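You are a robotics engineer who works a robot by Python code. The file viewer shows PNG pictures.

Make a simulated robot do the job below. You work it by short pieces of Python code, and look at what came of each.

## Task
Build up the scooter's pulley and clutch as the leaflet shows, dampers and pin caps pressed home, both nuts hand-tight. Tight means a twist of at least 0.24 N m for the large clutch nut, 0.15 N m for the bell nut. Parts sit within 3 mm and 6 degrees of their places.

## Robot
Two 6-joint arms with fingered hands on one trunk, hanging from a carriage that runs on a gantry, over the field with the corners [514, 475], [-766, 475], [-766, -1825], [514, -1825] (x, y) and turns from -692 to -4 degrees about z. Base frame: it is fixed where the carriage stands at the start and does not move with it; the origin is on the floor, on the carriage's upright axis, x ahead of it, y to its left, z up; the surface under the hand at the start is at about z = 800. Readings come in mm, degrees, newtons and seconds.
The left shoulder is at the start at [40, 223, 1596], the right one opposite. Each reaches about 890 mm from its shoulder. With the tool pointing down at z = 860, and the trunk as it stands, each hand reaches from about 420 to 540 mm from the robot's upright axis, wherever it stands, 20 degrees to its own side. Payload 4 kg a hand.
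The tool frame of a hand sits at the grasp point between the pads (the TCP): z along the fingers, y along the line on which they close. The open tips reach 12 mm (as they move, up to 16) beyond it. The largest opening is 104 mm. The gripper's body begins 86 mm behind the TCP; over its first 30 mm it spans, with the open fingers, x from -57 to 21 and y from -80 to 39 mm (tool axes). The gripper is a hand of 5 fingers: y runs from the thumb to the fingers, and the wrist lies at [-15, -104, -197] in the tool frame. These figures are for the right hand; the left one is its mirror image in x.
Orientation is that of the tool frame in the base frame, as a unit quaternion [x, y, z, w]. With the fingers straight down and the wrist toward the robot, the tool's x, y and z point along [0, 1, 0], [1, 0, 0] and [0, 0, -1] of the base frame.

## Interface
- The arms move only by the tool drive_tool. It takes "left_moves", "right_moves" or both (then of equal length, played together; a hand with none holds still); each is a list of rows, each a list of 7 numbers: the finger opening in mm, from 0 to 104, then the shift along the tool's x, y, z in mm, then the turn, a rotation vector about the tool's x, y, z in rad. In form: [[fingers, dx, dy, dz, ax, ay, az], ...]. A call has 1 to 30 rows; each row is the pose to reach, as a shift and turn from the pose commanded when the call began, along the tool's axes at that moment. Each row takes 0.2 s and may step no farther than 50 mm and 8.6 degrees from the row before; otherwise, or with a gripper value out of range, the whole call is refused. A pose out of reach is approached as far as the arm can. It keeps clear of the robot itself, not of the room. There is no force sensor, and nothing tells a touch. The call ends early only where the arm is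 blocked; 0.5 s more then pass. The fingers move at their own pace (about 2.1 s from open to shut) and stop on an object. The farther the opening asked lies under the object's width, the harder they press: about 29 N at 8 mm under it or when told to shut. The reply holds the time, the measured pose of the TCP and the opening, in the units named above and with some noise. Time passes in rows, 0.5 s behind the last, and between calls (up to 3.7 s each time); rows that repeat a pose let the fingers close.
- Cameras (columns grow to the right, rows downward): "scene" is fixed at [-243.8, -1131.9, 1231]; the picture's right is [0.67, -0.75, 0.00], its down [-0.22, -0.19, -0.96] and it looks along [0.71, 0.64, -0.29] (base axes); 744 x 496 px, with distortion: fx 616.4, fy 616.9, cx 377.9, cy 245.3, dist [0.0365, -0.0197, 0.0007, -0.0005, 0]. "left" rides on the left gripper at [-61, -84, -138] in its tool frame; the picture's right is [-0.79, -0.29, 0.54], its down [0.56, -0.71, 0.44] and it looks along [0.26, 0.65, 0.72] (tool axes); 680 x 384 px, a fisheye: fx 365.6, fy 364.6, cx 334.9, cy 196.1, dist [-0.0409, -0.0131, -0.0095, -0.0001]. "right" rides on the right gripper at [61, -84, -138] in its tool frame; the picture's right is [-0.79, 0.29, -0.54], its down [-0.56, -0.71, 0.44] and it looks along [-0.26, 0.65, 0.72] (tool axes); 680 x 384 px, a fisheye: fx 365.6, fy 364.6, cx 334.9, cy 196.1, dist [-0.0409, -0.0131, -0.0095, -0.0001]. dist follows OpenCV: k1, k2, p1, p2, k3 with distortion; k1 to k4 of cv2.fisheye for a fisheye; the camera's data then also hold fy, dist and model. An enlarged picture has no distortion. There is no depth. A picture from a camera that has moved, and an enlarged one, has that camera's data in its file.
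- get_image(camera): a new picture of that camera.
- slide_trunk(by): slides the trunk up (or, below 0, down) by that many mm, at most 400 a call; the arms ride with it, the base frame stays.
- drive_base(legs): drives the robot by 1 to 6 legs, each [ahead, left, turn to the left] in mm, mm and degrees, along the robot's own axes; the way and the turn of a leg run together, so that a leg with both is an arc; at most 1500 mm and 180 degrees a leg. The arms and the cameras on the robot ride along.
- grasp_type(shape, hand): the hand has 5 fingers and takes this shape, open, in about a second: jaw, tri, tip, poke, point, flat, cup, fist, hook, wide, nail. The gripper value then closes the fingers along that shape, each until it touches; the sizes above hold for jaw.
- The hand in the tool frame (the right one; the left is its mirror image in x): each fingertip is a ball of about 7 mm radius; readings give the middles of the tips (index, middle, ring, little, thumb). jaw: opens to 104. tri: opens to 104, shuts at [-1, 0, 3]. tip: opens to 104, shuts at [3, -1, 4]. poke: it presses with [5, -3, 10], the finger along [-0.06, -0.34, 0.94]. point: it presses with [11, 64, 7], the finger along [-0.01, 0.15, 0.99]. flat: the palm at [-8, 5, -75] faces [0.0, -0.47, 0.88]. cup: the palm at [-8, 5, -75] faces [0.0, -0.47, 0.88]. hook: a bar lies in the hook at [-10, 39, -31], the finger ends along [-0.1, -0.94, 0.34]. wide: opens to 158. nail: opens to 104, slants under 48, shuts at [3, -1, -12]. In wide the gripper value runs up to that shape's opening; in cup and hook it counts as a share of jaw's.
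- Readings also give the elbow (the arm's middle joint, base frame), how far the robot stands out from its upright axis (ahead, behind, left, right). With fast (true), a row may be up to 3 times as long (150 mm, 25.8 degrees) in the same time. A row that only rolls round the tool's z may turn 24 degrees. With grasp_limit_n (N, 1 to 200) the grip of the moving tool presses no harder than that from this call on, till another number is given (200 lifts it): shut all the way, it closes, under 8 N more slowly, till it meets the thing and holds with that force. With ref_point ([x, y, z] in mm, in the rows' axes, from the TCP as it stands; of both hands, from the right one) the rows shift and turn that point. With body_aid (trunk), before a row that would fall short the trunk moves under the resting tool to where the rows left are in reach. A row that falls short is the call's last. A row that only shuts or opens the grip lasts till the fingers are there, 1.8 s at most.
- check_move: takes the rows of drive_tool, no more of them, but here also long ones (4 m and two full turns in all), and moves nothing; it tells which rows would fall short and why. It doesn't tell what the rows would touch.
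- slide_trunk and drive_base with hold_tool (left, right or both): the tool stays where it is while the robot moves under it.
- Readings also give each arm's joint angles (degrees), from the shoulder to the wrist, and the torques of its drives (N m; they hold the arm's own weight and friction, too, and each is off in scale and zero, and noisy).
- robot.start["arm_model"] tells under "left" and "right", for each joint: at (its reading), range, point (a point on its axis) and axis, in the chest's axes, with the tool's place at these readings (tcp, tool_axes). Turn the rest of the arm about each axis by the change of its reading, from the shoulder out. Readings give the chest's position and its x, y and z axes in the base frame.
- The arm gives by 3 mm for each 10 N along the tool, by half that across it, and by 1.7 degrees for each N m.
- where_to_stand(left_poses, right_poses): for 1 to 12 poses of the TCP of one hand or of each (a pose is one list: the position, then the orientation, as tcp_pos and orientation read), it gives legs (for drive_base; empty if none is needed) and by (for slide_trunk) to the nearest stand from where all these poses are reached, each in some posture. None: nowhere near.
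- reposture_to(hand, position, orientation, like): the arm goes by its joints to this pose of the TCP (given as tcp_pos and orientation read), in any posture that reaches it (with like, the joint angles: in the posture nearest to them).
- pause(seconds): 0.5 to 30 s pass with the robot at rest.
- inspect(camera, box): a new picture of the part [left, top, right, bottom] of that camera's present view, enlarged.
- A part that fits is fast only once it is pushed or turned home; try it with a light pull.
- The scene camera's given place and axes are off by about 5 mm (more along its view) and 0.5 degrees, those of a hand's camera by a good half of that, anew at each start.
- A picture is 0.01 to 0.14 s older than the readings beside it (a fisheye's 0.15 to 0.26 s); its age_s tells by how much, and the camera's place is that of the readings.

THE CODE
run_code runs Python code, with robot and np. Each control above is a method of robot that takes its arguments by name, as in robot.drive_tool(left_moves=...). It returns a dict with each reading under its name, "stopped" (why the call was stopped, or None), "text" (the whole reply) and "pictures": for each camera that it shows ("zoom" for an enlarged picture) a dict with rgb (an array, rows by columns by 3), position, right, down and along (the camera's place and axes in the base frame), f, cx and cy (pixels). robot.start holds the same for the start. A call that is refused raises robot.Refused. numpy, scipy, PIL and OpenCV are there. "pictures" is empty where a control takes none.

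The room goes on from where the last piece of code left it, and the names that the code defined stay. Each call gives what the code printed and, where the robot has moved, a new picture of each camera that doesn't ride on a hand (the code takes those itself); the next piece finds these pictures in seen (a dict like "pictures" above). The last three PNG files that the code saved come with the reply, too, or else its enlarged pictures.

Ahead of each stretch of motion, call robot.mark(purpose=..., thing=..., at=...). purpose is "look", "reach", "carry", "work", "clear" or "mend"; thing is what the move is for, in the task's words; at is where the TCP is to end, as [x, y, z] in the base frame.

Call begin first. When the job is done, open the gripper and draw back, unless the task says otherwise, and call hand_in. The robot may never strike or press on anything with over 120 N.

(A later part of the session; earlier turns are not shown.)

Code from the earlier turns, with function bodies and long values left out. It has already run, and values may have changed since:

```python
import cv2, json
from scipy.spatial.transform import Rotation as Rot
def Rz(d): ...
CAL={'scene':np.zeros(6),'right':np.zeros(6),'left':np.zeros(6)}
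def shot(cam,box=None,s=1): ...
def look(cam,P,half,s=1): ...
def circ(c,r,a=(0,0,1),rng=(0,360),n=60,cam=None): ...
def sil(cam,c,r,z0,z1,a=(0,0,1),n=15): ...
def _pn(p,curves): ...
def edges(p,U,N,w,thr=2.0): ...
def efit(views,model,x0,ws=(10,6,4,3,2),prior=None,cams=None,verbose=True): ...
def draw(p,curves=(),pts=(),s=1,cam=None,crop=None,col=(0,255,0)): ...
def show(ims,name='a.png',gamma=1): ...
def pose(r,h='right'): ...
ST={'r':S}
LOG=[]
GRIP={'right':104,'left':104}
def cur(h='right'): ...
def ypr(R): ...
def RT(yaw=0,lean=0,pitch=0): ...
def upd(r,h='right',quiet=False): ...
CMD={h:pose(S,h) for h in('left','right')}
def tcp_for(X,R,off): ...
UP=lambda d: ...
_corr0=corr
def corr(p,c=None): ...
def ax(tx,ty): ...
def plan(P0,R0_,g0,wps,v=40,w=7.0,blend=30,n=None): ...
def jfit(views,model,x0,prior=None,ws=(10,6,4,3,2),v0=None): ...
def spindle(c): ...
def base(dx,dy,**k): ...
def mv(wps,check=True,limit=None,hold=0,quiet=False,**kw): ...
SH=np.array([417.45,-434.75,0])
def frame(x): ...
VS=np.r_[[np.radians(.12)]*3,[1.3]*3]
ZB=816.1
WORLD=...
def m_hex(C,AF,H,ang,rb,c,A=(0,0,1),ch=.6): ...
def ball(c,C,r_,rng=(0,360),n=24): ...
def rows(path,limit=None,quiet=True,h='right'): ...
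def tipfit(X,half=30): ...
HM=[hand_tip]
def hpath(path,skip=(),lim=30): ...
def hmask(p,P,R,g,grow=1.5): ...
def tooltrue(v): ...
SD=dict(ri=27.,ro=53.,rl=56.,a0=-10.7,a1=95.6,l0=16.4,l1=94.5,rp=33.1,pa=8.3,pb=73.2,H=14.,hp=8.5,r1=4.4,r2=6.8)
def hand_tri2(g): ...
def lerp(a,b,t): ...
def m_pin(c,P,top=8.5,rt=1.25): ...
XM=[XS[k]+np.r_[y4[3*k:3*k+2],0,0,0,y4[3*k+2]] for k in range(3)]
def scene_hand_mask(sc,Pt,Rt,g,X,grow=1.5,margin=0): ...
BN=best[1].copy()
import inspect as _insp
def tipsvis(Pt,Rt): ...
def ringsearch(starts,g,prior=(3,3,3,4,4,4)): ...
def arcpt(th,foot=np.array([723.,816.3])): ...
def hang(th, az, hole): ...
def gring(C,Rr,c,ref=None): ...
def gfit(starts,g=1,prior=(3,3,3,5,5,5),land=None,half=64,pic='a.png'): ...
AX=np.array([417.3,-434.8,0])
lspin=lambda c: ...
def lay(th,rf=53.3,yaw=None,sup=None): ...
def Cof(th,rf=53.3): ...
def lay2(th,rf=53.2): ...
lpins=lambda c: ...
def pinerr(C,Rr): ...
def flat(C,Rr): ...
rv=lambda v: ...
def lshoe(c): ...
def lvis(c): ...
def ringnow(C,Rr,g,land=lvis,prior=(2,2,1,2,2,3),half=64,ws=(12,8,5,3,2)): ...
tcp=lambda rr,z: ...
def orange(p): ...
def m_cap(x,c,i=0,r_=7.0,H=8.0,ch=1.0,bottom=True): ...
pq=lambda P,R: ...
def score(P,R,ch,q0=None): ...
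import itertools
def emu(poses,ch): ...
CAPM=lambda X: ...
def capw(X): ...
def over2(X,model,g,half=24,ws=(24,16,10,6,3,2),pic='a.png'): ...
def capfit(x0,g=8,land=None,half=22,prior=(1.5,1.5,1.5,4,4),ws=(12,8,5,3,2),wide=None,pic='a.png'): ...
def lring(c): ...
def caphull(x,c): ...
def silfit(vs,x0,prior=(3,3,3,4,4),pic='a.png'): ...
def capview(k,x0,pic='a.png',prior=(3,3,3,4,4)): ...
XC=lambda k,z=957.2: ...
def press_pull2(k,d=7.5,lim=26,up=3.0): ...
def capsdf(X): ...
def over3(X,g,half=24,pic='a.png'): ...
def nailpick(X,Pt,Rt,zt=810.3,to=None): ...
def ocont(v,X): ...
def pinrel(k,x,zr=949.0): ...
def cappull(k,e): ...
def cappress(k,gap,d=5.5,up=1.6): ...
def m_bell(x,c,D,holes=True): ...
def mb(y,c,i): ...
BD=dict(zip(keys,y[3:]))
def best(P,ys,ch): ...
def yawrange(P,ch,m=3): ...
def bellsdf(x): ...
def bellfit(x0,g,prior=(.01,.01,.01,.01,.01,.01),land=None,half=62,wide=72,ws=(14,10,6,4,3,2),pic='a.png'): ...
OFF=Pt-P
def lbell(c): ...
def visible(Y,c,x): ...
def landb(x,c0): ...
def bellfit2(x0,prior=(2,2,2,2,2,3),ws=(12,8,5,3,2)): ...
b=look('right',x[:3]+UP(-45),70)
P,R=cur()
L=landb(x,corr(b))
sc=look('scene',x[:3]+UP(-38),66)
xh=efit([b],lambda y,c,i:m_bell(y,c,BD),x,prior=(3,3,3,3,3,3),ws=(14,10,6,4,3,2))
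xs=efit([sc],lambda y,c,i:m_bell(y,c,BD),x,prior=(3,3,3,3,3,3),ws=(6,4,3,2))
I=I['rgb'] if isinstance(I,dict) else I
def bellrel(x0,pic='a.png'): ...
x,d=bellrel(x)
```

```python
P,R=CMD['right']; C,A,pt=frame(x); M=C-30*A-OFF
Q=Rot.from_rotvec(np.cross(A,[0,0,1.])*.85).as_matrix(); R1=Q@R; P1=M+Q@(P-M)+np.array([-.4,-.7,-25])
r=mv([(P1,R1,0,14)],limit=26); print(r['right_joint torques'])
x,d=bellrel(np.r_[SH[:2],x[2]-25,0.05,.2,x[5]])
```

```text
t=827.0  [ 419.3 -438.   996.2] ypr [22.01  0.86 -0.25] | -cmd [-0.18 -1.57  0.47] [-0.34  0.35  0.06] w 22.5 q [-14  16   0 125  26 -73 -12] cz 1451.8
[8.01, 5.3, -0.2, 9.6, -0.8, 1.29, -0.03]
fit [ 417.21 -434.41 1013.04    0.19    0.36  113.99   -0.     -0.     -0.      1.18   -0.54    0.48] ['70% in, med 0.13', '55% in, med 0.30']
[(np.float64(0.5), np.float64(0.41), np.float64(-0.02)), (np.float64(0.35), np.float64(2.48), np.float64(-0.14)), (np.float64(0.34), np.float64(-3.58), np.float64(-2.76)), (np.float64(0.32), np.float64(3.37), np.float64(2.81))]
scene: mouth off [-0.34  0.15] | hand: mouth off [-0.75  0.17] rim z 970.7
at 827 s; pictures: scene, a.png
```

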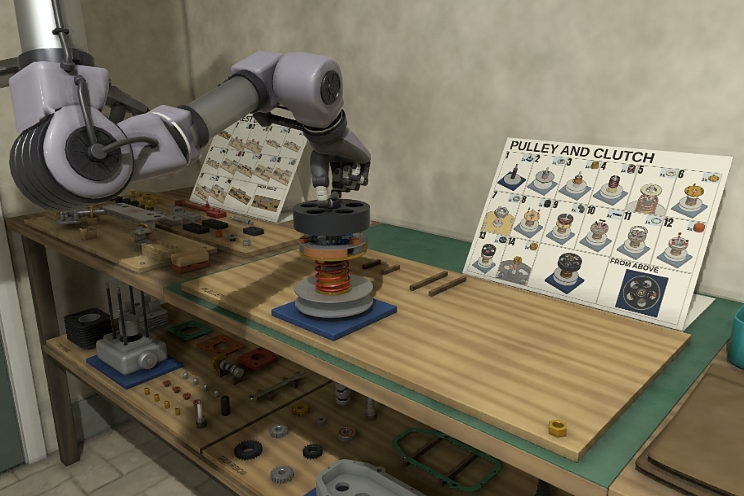

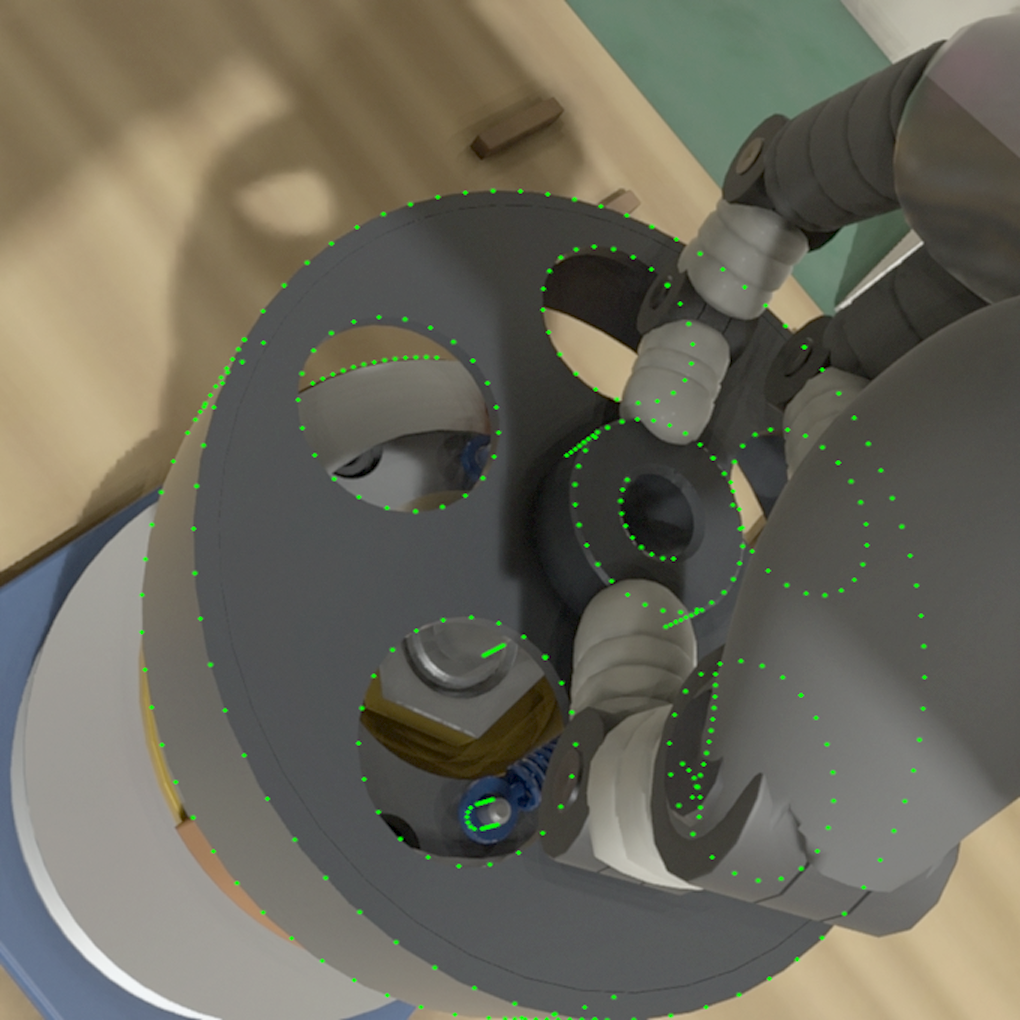

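```python
P,R=CMD['right']; dxy=np.array([.4,-.1,0])
r=rows([(P+dxy+UP(-e),R,0) for e in(2.5,5,8,12,16)],limit=26,quiet=False); print(r['right_joint torques'])
def bellscene(x0,pic='a.png'):
    sc=look('scene',np.array(x0[:3])+UP(-30),56); P,R=cur(); sc['mask']=scene_hand_mask(sc,P+OFF,R,24,np.array(x0[:3]),2,40)
    xs=efit([sc],lambda y,c,i:m_bell(y,c,BD),x0,prior=(1,1,4,3,3,3),ws=(16,10,6,4,3,2)); show(draw(sc,m_bell(xs,corr(sc),BD)),pic,.6); return xs
x=bellscene(np.r_[SH[:2],x[2]-16,0,0,x[5]])
```

```text
t=828.5  [ 419.7 -437.1  980.8] ypr [22.01  0.86 -0.25] | -cmd [-0.18 -0.57  1.07] [-0.34  0.35  0.06] w 22.9 q [-14  15   0 122  25 -71 -13] cz 1451.8
[8.59, 5.14, -0.1, 9.97, -0.85, 1.19, -0.05]
fit [ 417.44 -434.56  996.72    0.06    0.51  113.95] ['73% in, med 0.13']
at 829 s; pictures: scene, a.png
```

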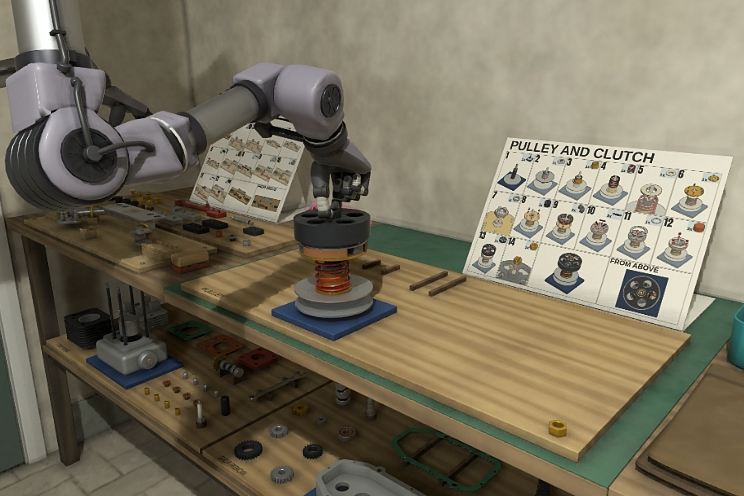

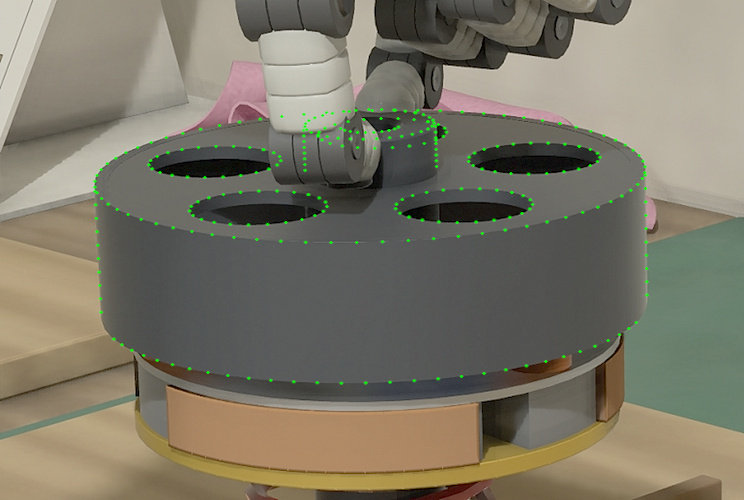

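```python
P,R=CMD['right']
r=rows([(P+UP(-e),R,0) for e in(3,7,12,17,21,24,25)],limit=26,quiet=False); print(r['right_joint torques'])
x=bellscene(np.r_[SH[:2],x[2]-24.5,0,0,x[5]])
```

```text
t=830.2  [ 421.2 -436.5  955.8] ypr [22.01  0.99 -0.44] | -cmd [1.32 0.03 1.07] [-0.15  0.23  0.06] w 23.0 q [-14  14   0 119  25 -68 -16] cz 1451.8
[6.96, 3.94, 0.05, 9.5, -0.72, 0.86, -0.11]
fit [ 417.54 -435.16  972.94    0.07    0.07  113.99] ['70% in, med 0.18']
at 830 s; pictures: scene, a.png
```

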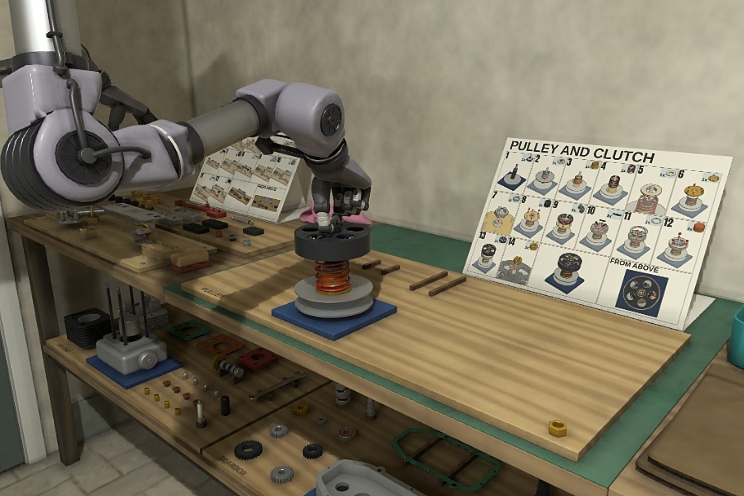

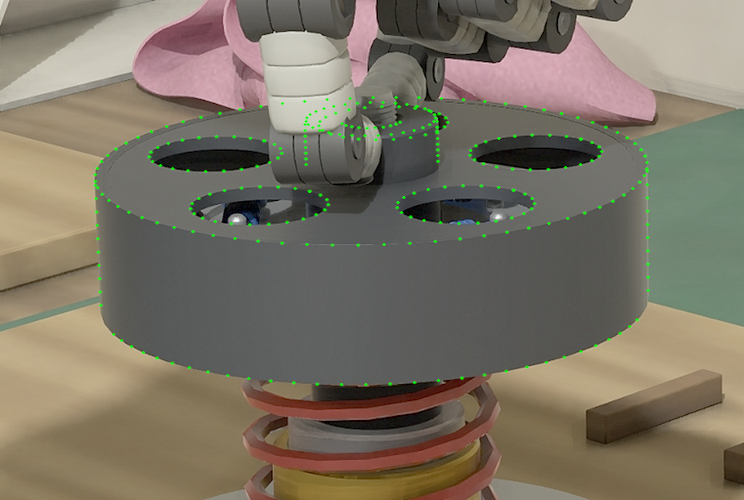

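```python
P,R=CMD['right']
r=rows([(P+UP(-e),R,0) for e in(1.6,3)],limit=26,quiet=False); print(r['right_joint torques'])
x=bellscene(x)
zl=shot('scene',[497,262,530,284]); show(zl,'b.png',1)
```

```text
t=830.9  [ 418.9 -437.   956. ] ypr [22.01  0.83 -0.41] | -cmd [-0.98 -0.47  4.27] [-0.31  0.2   0.06] w 23.9 q [-14  14   0 118  25 -67 -16] cz 1451.9
[5.83, 3.79, 0.14, 6.71, -0.83, 0.45, -0.09]
fit [ 417.43 -435.32  972.85    0.08    0.07  114.01] ['71% in, med 0.22']
at 831 s; pictures: scene, a.png, b.png
```

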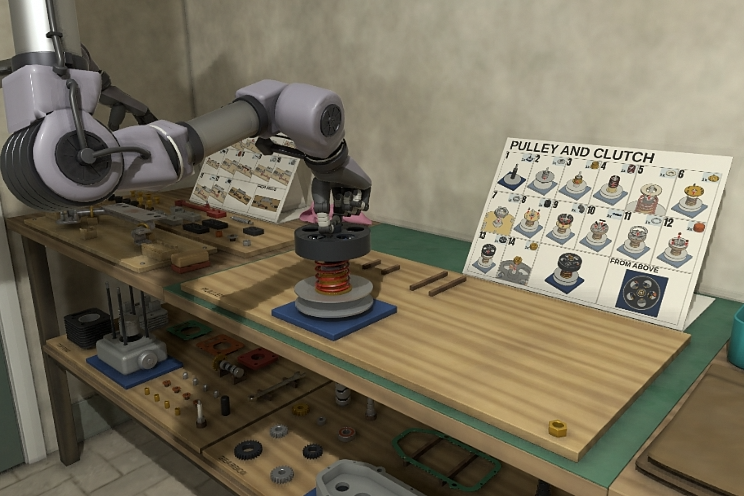

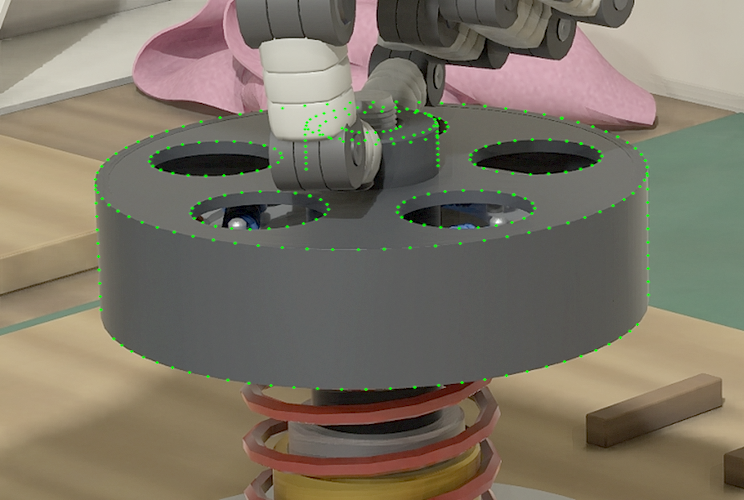

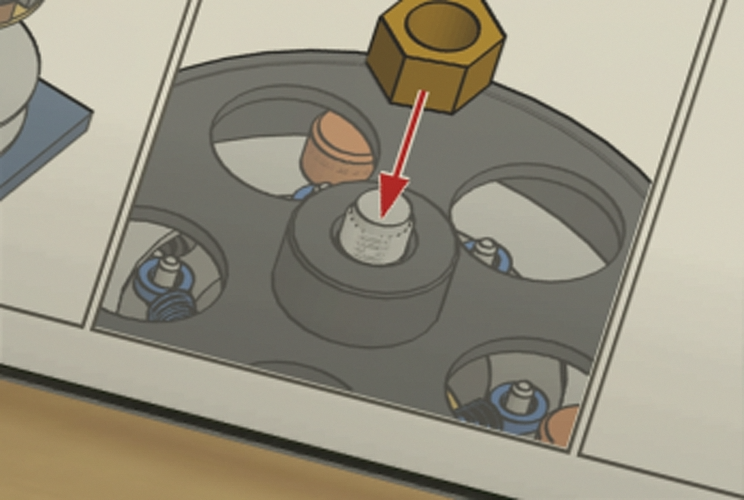

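```python
XB=x.copy()
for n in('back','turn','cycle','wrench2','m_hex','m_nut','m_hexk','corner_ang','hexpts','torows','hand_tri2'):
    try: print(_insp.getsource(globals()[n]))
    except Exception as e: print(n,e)
for i,l in enumerate(LOG[:168]):
    if i>=108 and 'right_tcp_pos' in l:
        T=np.array(l['right_fingertips']); P_,R_=pose(l,'right'); print(i,round(l['clock'],1),l['right_shape'],P_.round(1),ypr(R_).round(),l['right_grip_width'])
```

```text
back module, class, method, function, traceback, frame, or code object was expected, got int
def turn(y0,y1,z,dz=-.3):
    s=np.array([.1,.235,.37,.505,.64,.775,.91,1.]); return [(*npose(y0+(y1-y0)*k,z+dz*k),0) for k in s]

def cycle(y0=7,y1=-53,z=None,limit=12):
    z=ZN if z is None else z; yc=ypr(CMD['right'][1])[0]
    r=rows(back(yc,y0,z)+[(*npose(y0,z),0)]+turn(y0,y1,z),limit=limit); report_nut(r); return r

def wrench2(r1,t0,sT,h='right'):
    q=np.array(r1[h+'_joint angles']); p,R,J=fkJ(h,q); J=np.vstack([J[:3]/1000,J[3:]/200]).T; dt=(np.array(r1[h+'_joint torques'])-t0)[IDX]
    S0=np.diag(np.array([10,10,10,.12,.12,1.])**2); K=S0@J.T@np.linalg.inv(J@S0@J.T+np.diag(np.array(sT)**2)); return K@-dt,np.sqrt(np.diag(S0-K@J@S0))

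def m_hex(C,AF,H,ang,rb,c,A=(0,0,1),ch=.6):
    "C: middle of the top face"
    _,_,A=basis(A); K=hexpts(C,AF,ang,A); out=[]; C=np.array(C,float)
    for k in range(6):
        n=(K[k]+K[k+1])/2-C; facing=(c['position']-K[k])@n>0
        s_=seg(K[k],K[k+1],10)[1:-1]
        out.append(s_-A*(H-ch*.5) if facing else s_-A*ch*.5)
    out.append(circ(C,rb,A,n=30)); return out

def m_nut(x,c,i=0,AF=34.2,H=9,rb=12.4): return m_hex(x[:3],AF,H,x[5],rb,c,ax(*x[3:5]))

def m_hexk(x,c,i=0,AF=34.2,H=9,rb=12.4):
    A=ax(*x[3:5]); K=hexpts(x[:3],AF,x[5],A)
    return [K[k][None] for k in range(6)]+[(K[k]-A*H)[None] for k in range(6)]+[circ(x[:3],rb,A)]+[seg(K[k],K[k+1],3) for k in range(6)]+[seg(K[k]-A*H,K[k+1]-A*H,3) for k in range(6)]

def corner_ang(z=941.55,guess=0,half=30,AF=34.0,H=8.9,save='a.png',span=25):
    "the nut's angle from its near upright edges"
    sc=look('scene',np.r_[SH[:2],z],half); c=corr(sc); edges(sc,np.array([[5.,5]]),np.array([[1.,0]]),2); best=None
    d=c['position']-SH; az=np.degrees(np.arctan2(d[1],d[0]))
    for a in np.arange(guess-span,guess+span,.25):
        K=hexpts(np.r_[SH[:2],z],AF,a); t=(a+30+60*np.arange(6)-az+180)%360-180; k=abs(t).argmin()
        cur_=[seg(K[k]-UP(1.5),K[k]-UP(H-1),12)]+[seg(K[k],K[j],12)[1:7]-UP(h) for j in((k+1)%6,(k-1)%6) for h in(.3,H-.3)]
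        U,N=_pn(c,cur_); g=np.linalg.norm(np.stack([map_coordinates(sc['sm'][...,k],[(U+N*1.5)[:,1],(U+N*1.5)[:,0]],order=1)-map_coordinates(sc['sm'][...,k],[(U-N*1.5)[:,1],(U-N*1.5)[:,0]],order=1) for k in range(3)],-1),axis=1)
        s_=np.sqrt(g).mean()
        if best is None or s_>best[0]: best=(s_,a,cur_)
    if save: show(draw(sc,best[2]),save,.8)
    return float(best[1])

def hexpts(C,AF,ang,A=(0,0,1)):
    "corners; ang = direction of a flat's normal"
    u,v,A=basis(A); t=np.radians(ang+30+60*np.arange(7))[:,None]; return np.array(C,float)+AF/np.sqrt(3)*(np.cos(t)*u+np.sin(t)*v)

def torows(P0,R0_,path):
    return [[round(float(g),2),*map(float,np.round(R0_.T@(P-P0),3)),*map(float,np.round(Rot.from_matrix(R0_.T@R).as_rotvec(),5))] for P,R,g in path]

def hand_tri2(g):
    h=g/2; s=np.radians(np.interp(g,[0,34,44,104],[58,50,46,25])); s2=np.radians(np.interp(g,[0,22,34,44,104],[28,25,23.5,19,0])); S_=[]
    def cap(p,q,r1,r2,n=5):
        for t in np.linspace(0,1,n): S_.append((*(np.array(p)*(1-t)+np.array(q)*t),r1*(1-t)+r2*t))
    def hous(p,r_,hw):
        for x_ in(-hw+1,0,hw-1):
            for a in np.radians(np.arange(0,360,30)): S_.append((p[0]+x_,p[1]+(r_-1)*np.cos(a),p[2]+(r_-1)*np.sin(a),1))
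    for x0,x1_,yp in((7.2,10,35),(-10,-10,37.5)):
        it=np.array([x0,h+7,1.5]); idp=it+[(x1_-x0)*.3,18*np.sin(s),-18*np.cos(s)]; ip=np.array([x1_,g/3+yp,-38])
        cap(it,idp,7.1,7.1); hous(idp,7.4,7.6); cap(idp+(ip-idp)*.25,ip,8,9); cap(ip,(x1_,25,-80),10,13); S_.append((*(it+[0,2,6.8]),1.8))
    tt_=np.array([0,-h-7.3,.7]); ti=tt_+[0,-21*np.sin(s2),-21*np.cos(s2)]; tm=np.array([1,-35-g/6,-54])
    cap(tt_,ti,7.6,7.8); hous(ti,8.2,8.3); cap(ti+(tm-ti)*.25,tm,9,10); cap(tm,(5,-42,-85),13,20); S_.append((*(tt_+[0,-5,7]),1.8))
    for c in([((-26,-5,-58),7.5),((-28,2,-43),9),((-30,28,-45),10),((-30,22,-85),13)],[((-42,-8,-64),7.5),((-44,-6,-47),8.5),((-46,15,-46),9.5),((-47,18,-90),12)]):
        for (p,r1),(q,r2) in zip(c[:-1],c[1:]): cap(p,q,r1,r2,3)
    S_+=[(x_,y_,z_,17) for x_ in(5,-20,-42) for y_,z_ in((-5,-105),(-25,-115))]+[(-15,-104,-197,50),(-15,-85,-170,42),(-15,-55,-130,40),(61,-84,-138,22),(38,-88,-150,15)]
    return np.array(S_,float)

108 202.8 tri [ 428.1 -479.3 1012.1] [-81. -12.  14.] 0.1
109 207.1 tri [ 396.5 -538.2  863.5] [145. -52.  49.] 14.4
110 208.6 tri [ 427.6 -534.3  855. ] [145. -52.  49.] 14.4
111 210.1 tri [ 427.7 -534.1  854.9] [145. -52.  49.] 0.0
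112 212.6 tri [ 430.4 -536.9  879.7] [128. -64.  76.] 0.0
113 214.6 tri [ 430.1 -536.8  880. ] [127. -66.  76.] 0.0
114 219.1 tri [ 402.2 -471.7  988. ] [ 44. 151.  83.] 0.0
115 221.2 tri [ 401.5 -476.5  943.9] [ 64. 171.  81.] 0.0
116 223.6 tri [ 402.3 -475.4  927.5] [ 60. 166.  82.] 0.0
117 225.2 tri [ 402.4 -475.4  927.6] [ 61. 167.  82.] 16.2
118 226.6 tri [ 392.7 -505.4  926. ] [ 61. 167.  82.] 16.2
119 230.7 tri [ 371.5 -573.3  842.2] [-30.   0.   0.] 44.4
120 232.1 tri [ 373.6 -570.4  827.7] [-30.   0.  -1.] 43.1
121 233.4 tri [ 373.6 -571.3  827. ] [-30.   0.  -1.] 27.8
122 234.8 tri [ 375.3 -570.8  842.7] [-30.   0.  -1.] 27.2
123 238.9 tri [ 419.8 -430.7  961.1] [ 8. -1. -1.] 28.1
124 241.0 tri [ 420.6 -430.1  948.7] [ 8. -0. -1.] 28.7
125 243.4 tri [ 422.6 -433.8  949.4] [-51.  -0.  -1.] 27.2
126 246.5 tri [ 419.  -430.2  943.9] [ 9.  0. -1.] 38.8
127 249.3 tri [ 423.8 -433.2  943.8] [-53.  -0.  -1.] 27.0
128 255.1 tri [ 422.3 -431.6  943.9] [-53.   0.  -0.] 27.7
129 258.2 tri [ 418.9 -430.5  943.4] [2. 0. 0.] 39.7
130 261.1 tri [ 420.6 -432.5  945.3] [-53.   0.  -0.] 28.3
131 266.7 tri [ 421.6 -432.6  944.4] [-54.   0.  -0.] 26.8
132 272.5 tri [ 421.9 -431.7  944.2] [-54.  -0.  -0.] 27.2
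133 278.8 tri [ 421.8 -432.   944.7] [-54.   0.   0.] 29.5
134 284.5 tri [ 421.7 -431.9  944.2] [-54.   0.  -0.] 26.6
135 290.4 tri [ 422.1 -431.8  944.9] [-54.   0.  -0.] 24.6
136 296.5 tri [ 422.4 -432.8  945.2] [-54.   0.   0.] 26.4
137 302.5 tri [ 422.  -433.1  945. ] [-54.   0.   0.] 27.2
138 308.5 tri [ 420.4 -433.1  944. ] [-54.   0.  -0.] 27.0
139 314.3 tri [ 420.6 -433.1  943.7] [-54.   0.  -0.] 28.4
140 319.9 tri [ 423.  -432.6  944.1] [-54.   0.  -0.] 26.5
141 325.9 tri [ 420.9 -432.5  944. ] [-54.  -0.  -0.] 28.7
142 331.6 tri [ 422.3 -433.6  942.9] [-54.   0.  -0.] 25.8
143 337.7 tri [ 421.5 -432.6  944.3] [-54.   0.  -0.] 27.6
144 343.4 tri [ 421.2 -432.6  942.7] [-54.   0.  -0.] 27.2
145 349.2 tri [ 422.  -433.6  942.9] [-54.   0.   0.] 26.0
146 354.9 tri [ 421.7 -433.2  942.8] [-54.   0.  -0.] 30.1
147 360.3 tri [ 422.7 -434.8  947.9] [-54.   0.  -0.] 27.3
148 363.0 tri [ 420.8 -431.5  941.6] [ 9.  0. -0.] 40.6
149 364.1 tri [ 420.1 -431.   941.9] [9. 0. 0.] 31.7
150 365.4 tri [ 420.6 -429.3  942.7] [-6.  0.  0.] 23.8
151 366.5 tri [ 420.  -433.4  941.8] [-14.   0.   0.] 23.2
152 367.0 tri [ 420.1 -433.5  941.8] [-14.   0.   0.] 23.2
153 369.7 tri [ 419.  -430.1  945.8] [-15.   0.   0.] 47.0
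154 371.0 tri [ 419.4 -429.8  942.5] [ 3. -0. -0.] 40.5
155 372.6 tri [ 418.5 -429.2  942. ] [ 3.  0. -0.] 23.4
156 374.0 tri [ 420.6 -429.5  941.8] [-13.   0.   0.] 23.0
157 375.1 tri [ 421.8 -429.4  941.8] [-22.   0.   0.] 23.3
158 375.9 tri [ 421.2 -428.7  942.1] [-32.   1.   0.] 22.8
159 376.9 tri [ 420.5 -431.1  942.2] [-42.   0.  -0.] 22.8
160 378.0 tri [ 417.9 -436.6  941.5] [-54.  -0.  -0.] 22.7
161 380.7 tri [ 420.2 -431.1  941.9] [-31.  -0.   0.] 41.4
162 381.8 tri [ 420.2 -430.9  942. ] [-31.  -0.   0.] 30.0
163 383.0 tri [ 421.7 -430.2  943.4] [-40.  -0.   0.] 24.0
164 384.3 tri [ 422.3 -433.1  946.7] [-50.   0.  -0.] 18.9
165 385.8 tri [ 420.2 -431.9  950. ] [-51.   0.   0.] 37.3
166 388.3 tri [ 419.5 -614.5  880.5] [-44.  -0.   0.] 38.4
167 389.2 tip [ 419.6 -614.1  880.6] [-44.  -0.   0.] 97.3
at 831 s; pictures: none, as the robot has not moved
```

```python
WORLD['bell']=bellsdf(XB)
for k_ in('ring','b0','b1','b2','s0','s1','s2','dp0','dp1','dp2','pins','cnut','cap0','cap1','cap2'): WORLD.pop(k_,None)
P,R=CMD['right']; Cc=np.r_[SH[:2],0]-OFF*[1,1,0]; Cc=P+R@np.array([3.6,.7,0]); Q=Rz(-7); P1=Cc+Q@(P-Cc)+UP(2.6); R1=Q@R
robot.mark(purpose='carry',thing='bell',at=[float(v) for v in P1])
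r=rows([lerp((P,R,0),(P1,R1,0),.6),(P1,R1,0)],limit=26,quiet=False)
robot.mark(purpose='clear',thing='bell',at=[float(v) for v in P1+np.array([-10,-60,45])])
r=rows([(P1,R1,42)],limit=200,quiet=False)
XB=bellscene(np.r_[XB[:5],XB[5]-7]); ch=np.array(ST['r']['chest position'])
z=look('scene',np.r_[BN[:2],821],16); print(BN)
xn=efit([z],lambda x,c,i:m_hex(np.r_[x[:2],ZB+10.1],19.05,10.1,x[2],6.35,c),np.r_[BN[:2],-2.55],ws=(8,5,3,2)); show(draw(z,m_hex(np.r_[xn[:2],ZB+10.1],19.05,10.1,xn[2],6.35,corr(z))),'b.png',.8)
for y in(-62.5,-2.5,57.5): print(y,score(np.r_[BN[:2],825.],RT(y),ch)[0],score(np.r_[BN[:2],825.],RT(y),ch)[1].round())
```

```text
t=831.6  [ 420.1 -437.8  956.7] ypr [15.11  0.92 -0.45] | -cmd [ 0.67 -1.22  2.37] [-0.18  0.22  0.16] w 23.6 q [-15  11   0 119  18 -67 -10] cz 1451.7
t=833.3  [ 419.2 -437.5  953.7] ypr [15.2   0.85 -0.36] | -cmd [-0.23 -0.92 -0.63] [-0.27  0.28  0.25] w 41.3 q [-15  11   0 119  18 -66 -10] cz 1451.8
fit [ 416.98 -435.08  973.01    0.07    0.08  107.6 ] ['65% in, med 0.20']
[ 348.54 -870.43   10.13   19.05  117.45    6.34]
fit [ 348.74 -870.39   -2.33] ['66% in, med 0.36']
-62.5 19.447424532208583 [ -1.  38.   0.  47.   7. -29.  63.]
-2.5 -99 [ 26.  47.   0.   6. 100. -45. -90.]
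57.5 -99 [  19.   48.    0.   24.   84.  -72. -120.]
at 833 s; pictures: scene, a.png, b.png
```

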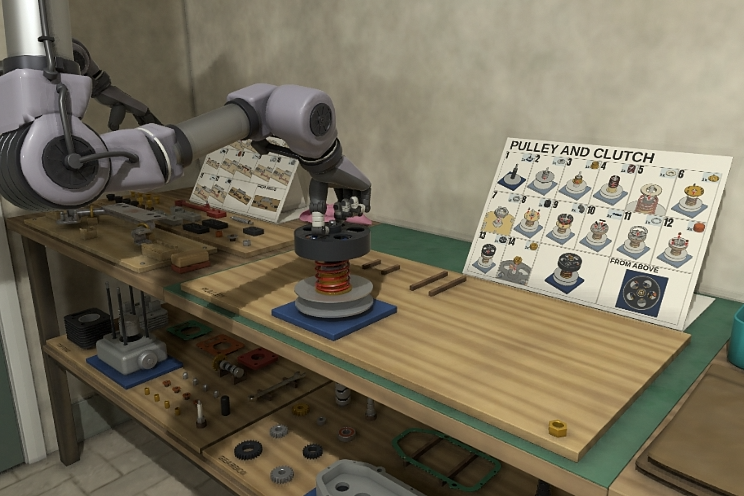

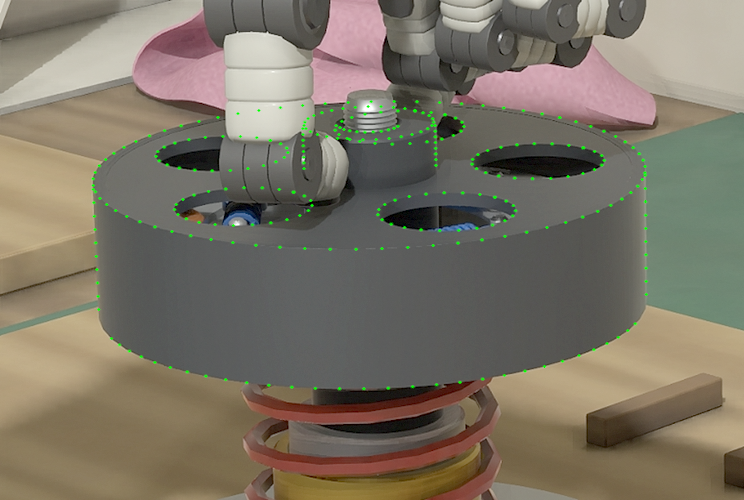

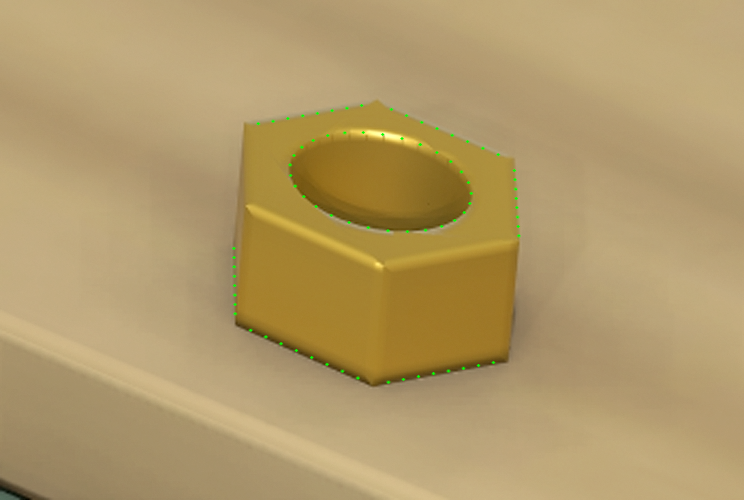

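```python
XN=np.r_[xn[:2],ZB+10.1]; NM=lambda X,a:(lambda c:m_hex(X,19.05,10.1,a,6.35,c)); TT3=np.array([-1,-1.0,0])
P,R=CMD['right']; R1=RT(-62.4); OFF=np.array([-2,0,1.]); Ph=tcp_for(np.r_[XN[:2],858.],R1,TT3)-OFF
wps=[(P+UP(32),RT(15),44,20),(np.array([405,-570,985.]),RT(-10),70,45),(Ph+np.array([5,30,35]),RT(-58),100,45),(Ph,R1,104,30)]
path=plan(P,R,42,wps,blend=25,w=8); print(len(path),hpath([(p+OFF,r_,g) for p,r_,g in path[1:]],lim=20))
robot.mark(purpose='reach',thing='bell nut',at=[float(XN[0]),float(XN[1]),826.])
r=mv(wps,blend=25,w=8,limit=200)
r=robot.grasp_type(shape='tri',hand='right'); upd(r); GRIP['right']=104; HM[0]=hand_tri2
def overn(X,a,g,half=30):
    sc,b0=tipfit(X+UP(8),half); b0['mask']=hmask(b0,*cur(),g,.5); model=NM(X,a); base_={k:b0[k] for k in b0 if k not in('rgb','sm','mask','vp')}; best_=None
    for v in itertools.product((-3,0,3),(-3,0,3),(0,)):
        y=efit([b0],lambda y,c,i:model(c),np.r_[0,0,0,v],(10,6,3,2),np.array(VS),lambda y,i:_corr0(base_,CAL['right']+y),verbose=False); c=_corr0(base_,CAL['right']+y)
        U,N=_pn(c,model(c)); E,ok=edges(b0,U,N,2); q=np.mean(ok&(abs(((U-E)*N).sum(1))<1))
        if best_ is None or q>best_[0]: best_=(q,y)
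    b0['vp']=best_[1]; Pt,Rt=tooltrue(b0); print('q %.2f'%best_[0],'true',Pt,'true-cmd',Pt-CMD['right'][0],'part in tool',Rt.T@(X-Pt))
    TT=tipsvis(Pt,Rt); show([draw(v,model(corr(v))+[ball(corr(v),TT[j],7) for j in(0,1,4)]) for v in(sc,b0)],'a.png',.75); return Pt,Rt
Pt,Rt=overn(XN,xn[2],104,40)
```

```text
15 {'spindle': 19.9, 'bell': 18.3}
t=836.8  [ 351.  -873.   858.2] ypr [-62.46  -0.36  -0.03] | -cmd [-1.09 -2.18  1.2 ] [-0.19  0.31 -0.06] w 93.1 q [ -6  41   0  57  10 -36  65] cz 1451.8
t=837.8  [ 351.1 -872.7  858.1] ypr [-62.46  -0.28  -0.17] | -cmd [-0.99 -1.88  1.1 ] [-0.28  0.17 -0.06] w 94.4 q [ -6  41   0  57  10 -36  65] cz 1451.8
q 0.83 true [ 351.22 -871.3   857.98] true-cmd [-0.87 -0.49  0.98] part in tool [-1.64 -2.06 31.78]
at 838 s; pictures: scene, a.png
```

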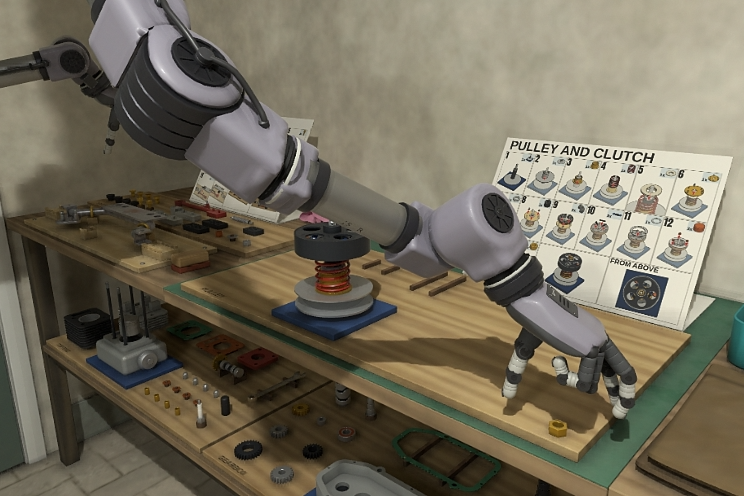

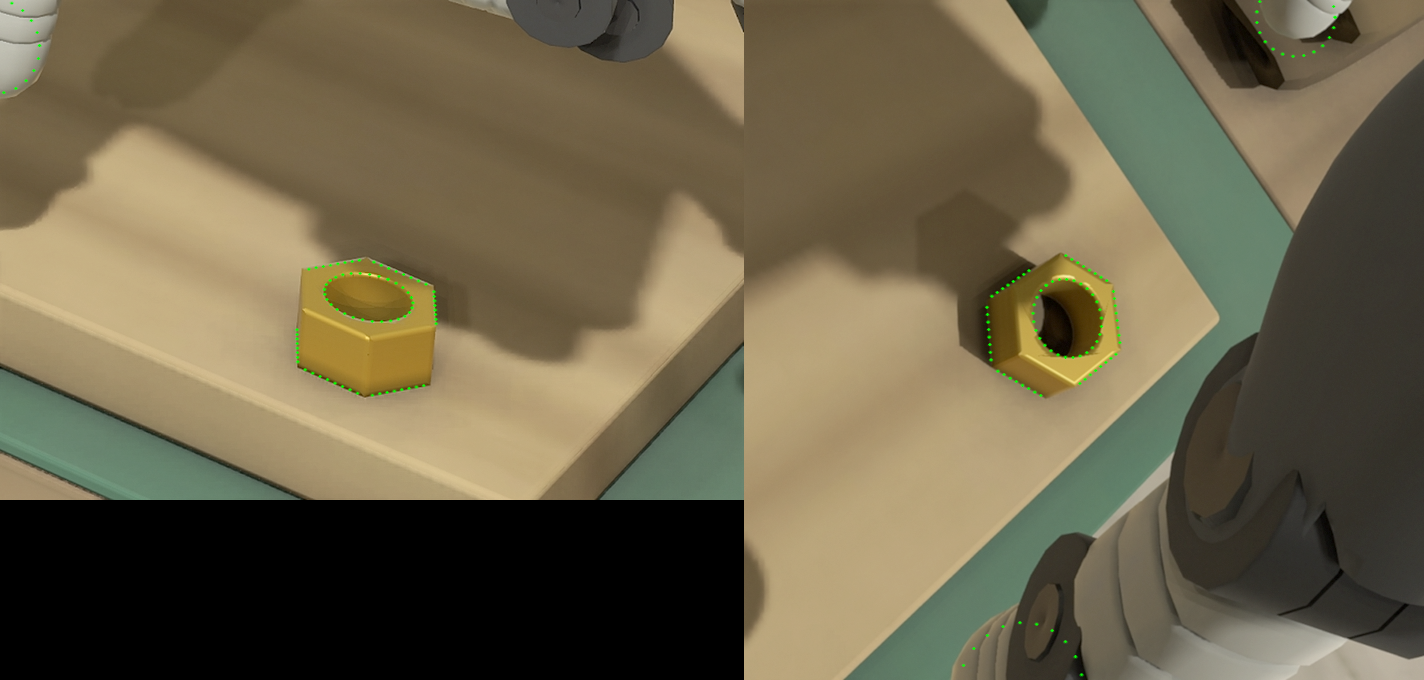

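```python
OFF=Pt-CMD['right'][0]; P,R=CMD['right']; Pg=tcp_for(np.r_[XN[:2],826.1],R1,np.array([-1,-.5,0]))-OFF
r=rows([(P+(Pg-P)*s,R1,g) for s,g in zip((.08,.22,.38,.54,.7,.85,.96,1),(30,)*8)],limit=200,quiet=False); print(np.array(r['right_fingertips'])[[0,1,4]].ravel())
Pt,Rt=overn(XN,xn[2],30,24)
```

```text
t=842.3  [ 351.  -871.2  824.8] ypr [-62.46  -0.28  -0.17] | -cmd [ 0.27 -1.31 -0.32] [-0.28  0.17 -0.06] w 29.5 q [ -1  38   0  46   7 -30  62] cz 1451.8
[  6.9  21.    3.7  -9.1  22.    3.8  -0.2 -20.9   3. ]
q 0.38 true [ 349.2  -871.16  826.55] true-cmd [-1.53 -1.27  1.43] part in tool [-0.05 -0.89  0.35]
at 842 s; pictures: scene, a.png
```

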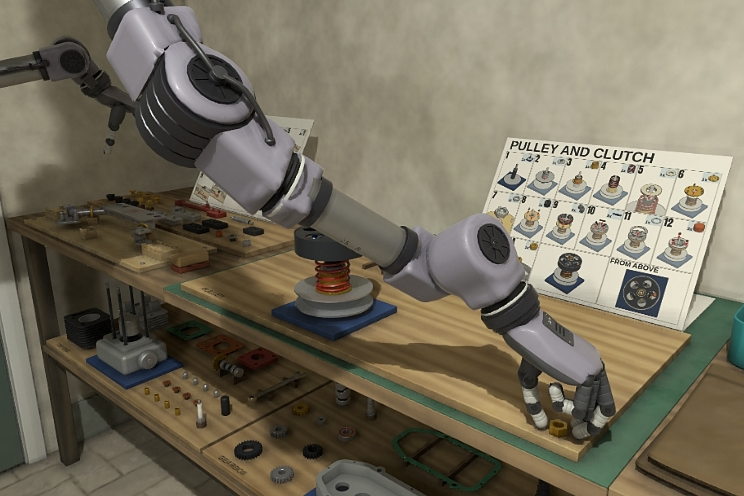

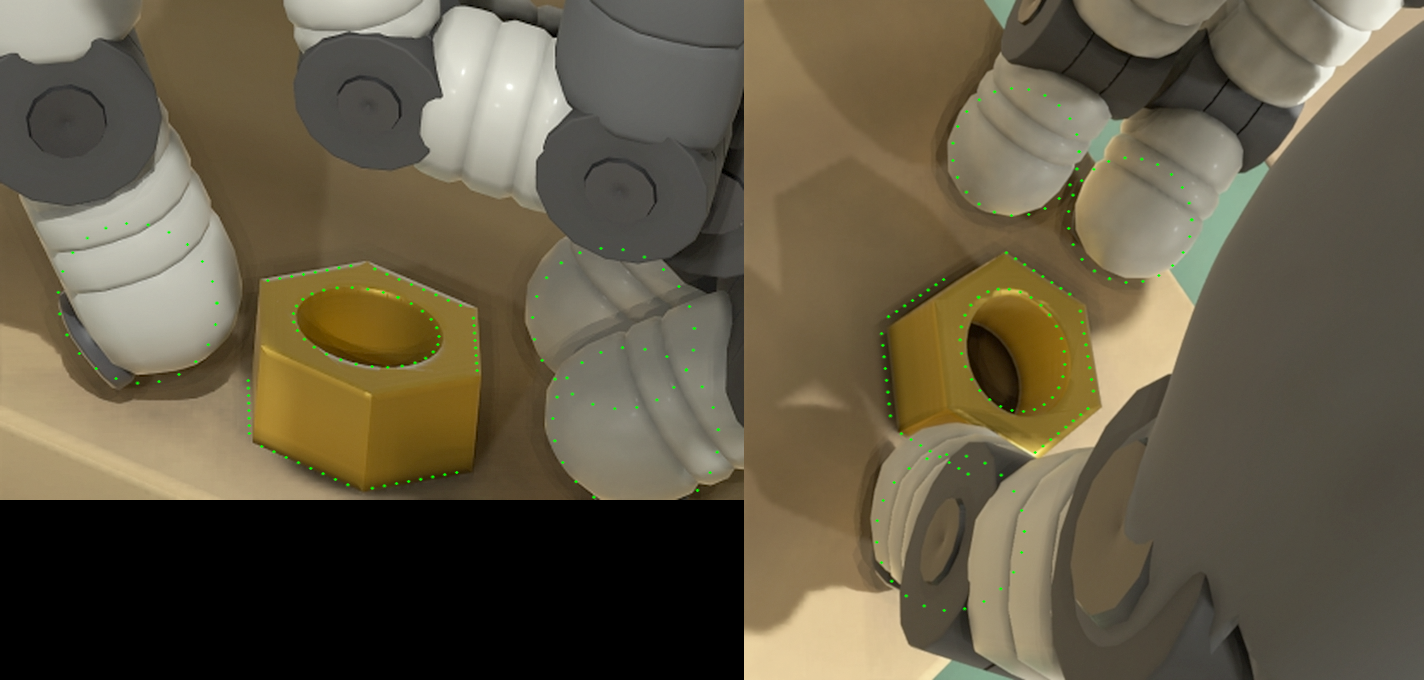

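```python
P,R=CMD['right']; P=P+R@np.array([.6,0,.6])
robot.mark(purpose='carry',thing='bell nut',at=[float(SH[0]),float(SH[1]),987.])
r=rows([(P,R,25),(P,R,0)],limit=9,quiet=False); print(np.array(r['right_fingertips'])[[0,1,4]].ravel())
r=rows([(P+UP(s),R,0) for s in(3,9,17)],limit=9,quiet=False); print(np.array(r['right_fingertips'])[[0,1,4]].ravel())
def nutfit(x0,g=16,land=None,half=20,prior=(1.5,1.5,1.5,3,3,6),ws=(16,10,6,4,3,2),wide=None,pic='a.png'):
    x0=np.array(x0,float); sc=look('scene',x0[:3]+UP(-5),half); b=look('right',x0[:3]+UP(-5),half+6 if wide is None else wide); b['vp']=np.zeros(6); P,R=cur()
    b['mask']=hmask(b,P,R,g,.3); sc['mask']=scene_hand_mask(sc,P+OFF,R,g,x0[:3],.5,6)
    mdl=lambda x,c,i:m_hex(x[:3],19.05,10.1,x[5],6.35,c,ax(*x[3:5]))+(land(c) if land else [])
    x=jfit([sc,b],mdl,x0,prior=prior,ws=ws); Pt,Rt=tooltrue(b); A=ax(*x[3:5]); B=x[:3]-10.1*A
    print('true-cmd',Pt-CMD['right'][0],'top in tool',Rt.T@(x[:3]-Pt),'axis in tool',Rt.T@A,'bottom',B,'flat vs hand %.1f'%((x[5]-ypr(Rt)[0]+30)%60-30))
    show([draw(v,mdl(x,corr(v),i)) for i,v in enumerate((sc,b))],pic,.75); return x,Pt,Rt
OFF=np.array([-1.3,-.8,1.2]); x,Pt,Rt=nutfit(np.r_[XN+UP(16.3),0,0,xn[2]])
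```

```text
t=844.0  [ 351.1 -871.1  824.9] ypr [-62.46  -0.28  -0.17] | -cmd [-0.16 -1.49  0.38] [-0.28  0.17 -0.06] w 15.2 q [ -1  38   0  46   7 -30  62] cz 1451.8
[  6.6  13.1   4.  -10.3  13.3   2.8  -0.1 -14.3   3.8]
t=845.1  [ 350.4 -870.1  842.7] ypr [-62.46  -0.28  -0.17] | -cmd [-0.86 -0.49  1.18] [-0.28  0.17 -0.06] w 13.9 q [ -4  40   0  53   8 -34  64] cz 1451.8
[  6.6  13.1   4.  -10.   14.7   3.4  -0.1 -14.3   3.8]
fit [ 349.85 -871.5   843.05    0.78   -1.11   -3.82    0.      0.      0.      1.1    -0.3     0.97] ['89% in, med 0.28', '57% in, med 0.36']
true-cmd [-1.26 -0.49  0.98] top in tool [-0.78  1.17 -0.54] axis in tool [-0.    0.03 -1.  ] bottom [ 349.71 -871.3   832.95] flat vs hand -1.3
at 845 s; pictures: scene, a.png
```

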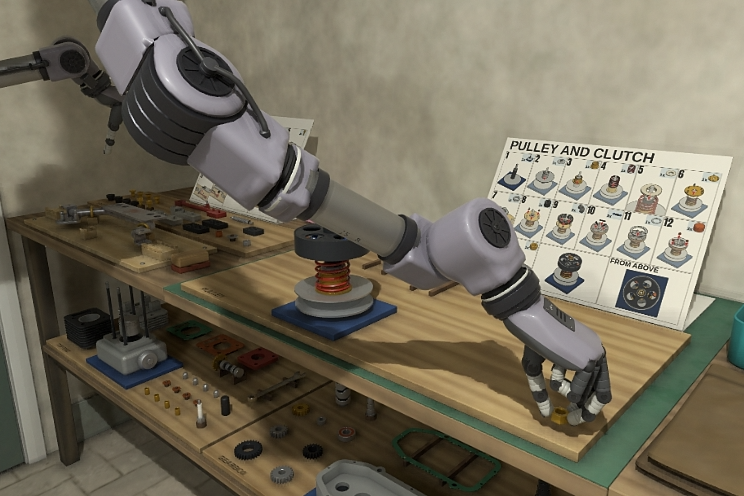

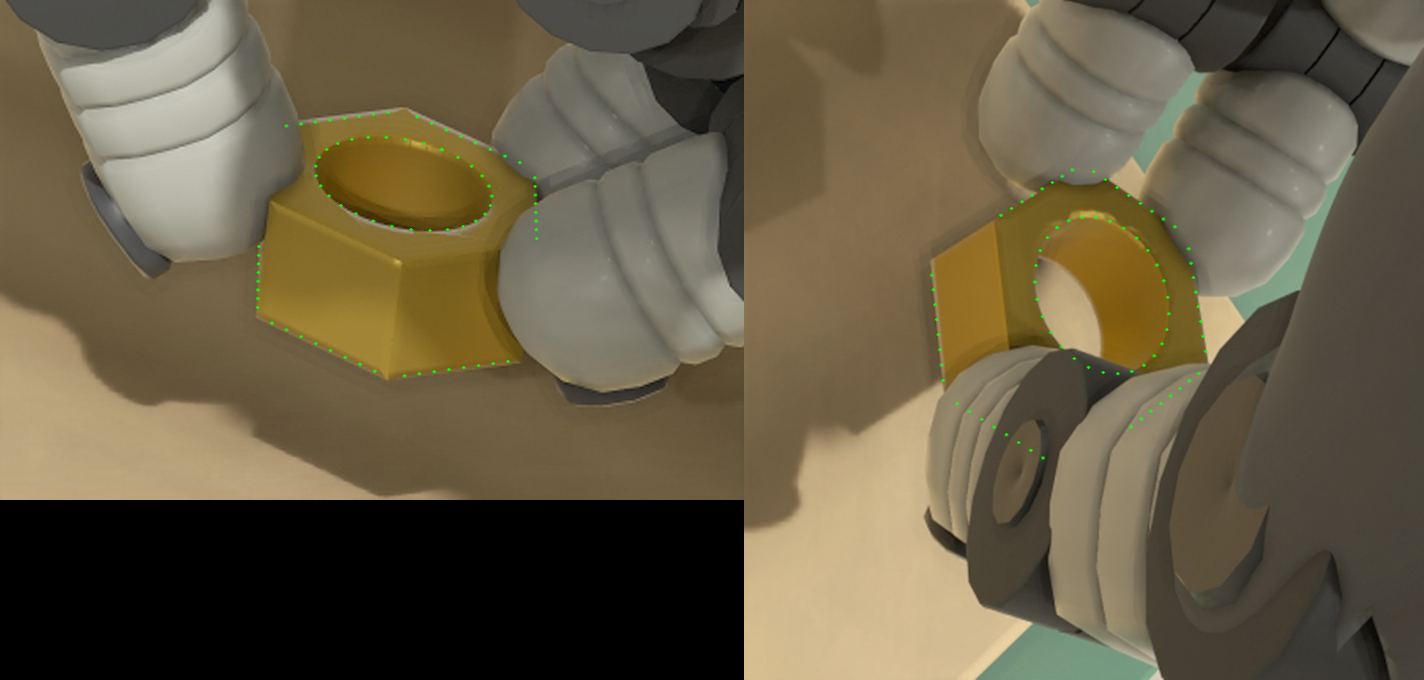

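```python
NTt=Rt.T@(x[:3]-Pt); NA=Rt.T@ax(*x[3:5]); NBt=NTt-10.1*NA
P,R=CMD['right']; R1=RT(88); OFF=np.array([-1.5,-1.5,1.]); db=np.array([0,57.,0])
Ph=tcp_for(np.r_[SH[:2],986.],R1,NBt)-OFF
wps=[(P+np.array([5,25,50]),RT(-50),0,35),(np.array([395,-640,985.]),RT(25),0,45),(Ph-db+np.array([0,-25,6]),RT(80),0,40),(Ph-db,R1,0,20)]
path=plan(P,R,0,wps,blend=45,w=8.2); print(len(path),hpath([(p+OFF,r_,g) for p,r_,g in path[1:]],lim=30))
r=mv(wps,blend=45,w=8.2,limit=9)
r=base(0,57); print(np.array(r['right_fingertips'])[[0,1,4]].ravel())
P,R=CMD['right']; A=R@NA
lb=lambda c:m_bell(XB,c,BD)+spindle(c) if np.linalg.norm(c['position']-SH-UP(950))<500 else []
x,Pt,Rt=nutfit(np.r_[P+np.array([-1,0,0])+R@NTt,np.degrees(A[:2]),88-1.3],land=lb,wide=52,prior=(3,3,3,3,3,6),ws=(24,16,10,6,4,3,2))
```

```text
21 {'spindle': 28.8, 'bell': 24.0}
t=849.7  [ 419.3 -491.7  995.5] ypr [87.94  0.22  0.23] | -cmd [ 1.15 -0.58  0.95] [-0.23  0.23 -0.06] w 13.5 q [  2  35   0 105  73 -96 -72] cz 1451.8
base [  28.6 -156.7   -0.4] -> [  26.3 -101.8   -0.1]
t=850.9  [ 419.6 -435.7  996.2] ypr [87.94  0.22  0.23] | -cmd [0. 0. 0.] [-0.11  0.12 -0.03] w 13.5 q [  2  35   0 105  73 -96 -72] cz 1451.8
[  7.2  12.1   3.7 -10.   14.7   3.4  -0.5 -13.1   2. ]
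fit [ 421.9  -432.66  995.28    1.09    2.53   83.21   -0.      0.     -0.      0.83    0.42   -1.35] ['29% in, med 0.80', '37% in, med 0.49']
true-cmd [-1.44 -1.47  0.35] top in tool [-3.57  4.66  1.25] axis in tool [-0.02  0.04 -1.  ] bottom [ 421.71 -433.11  985.19] flat vs hand -4.6
at 851 s; pictures: scene, a.png
```

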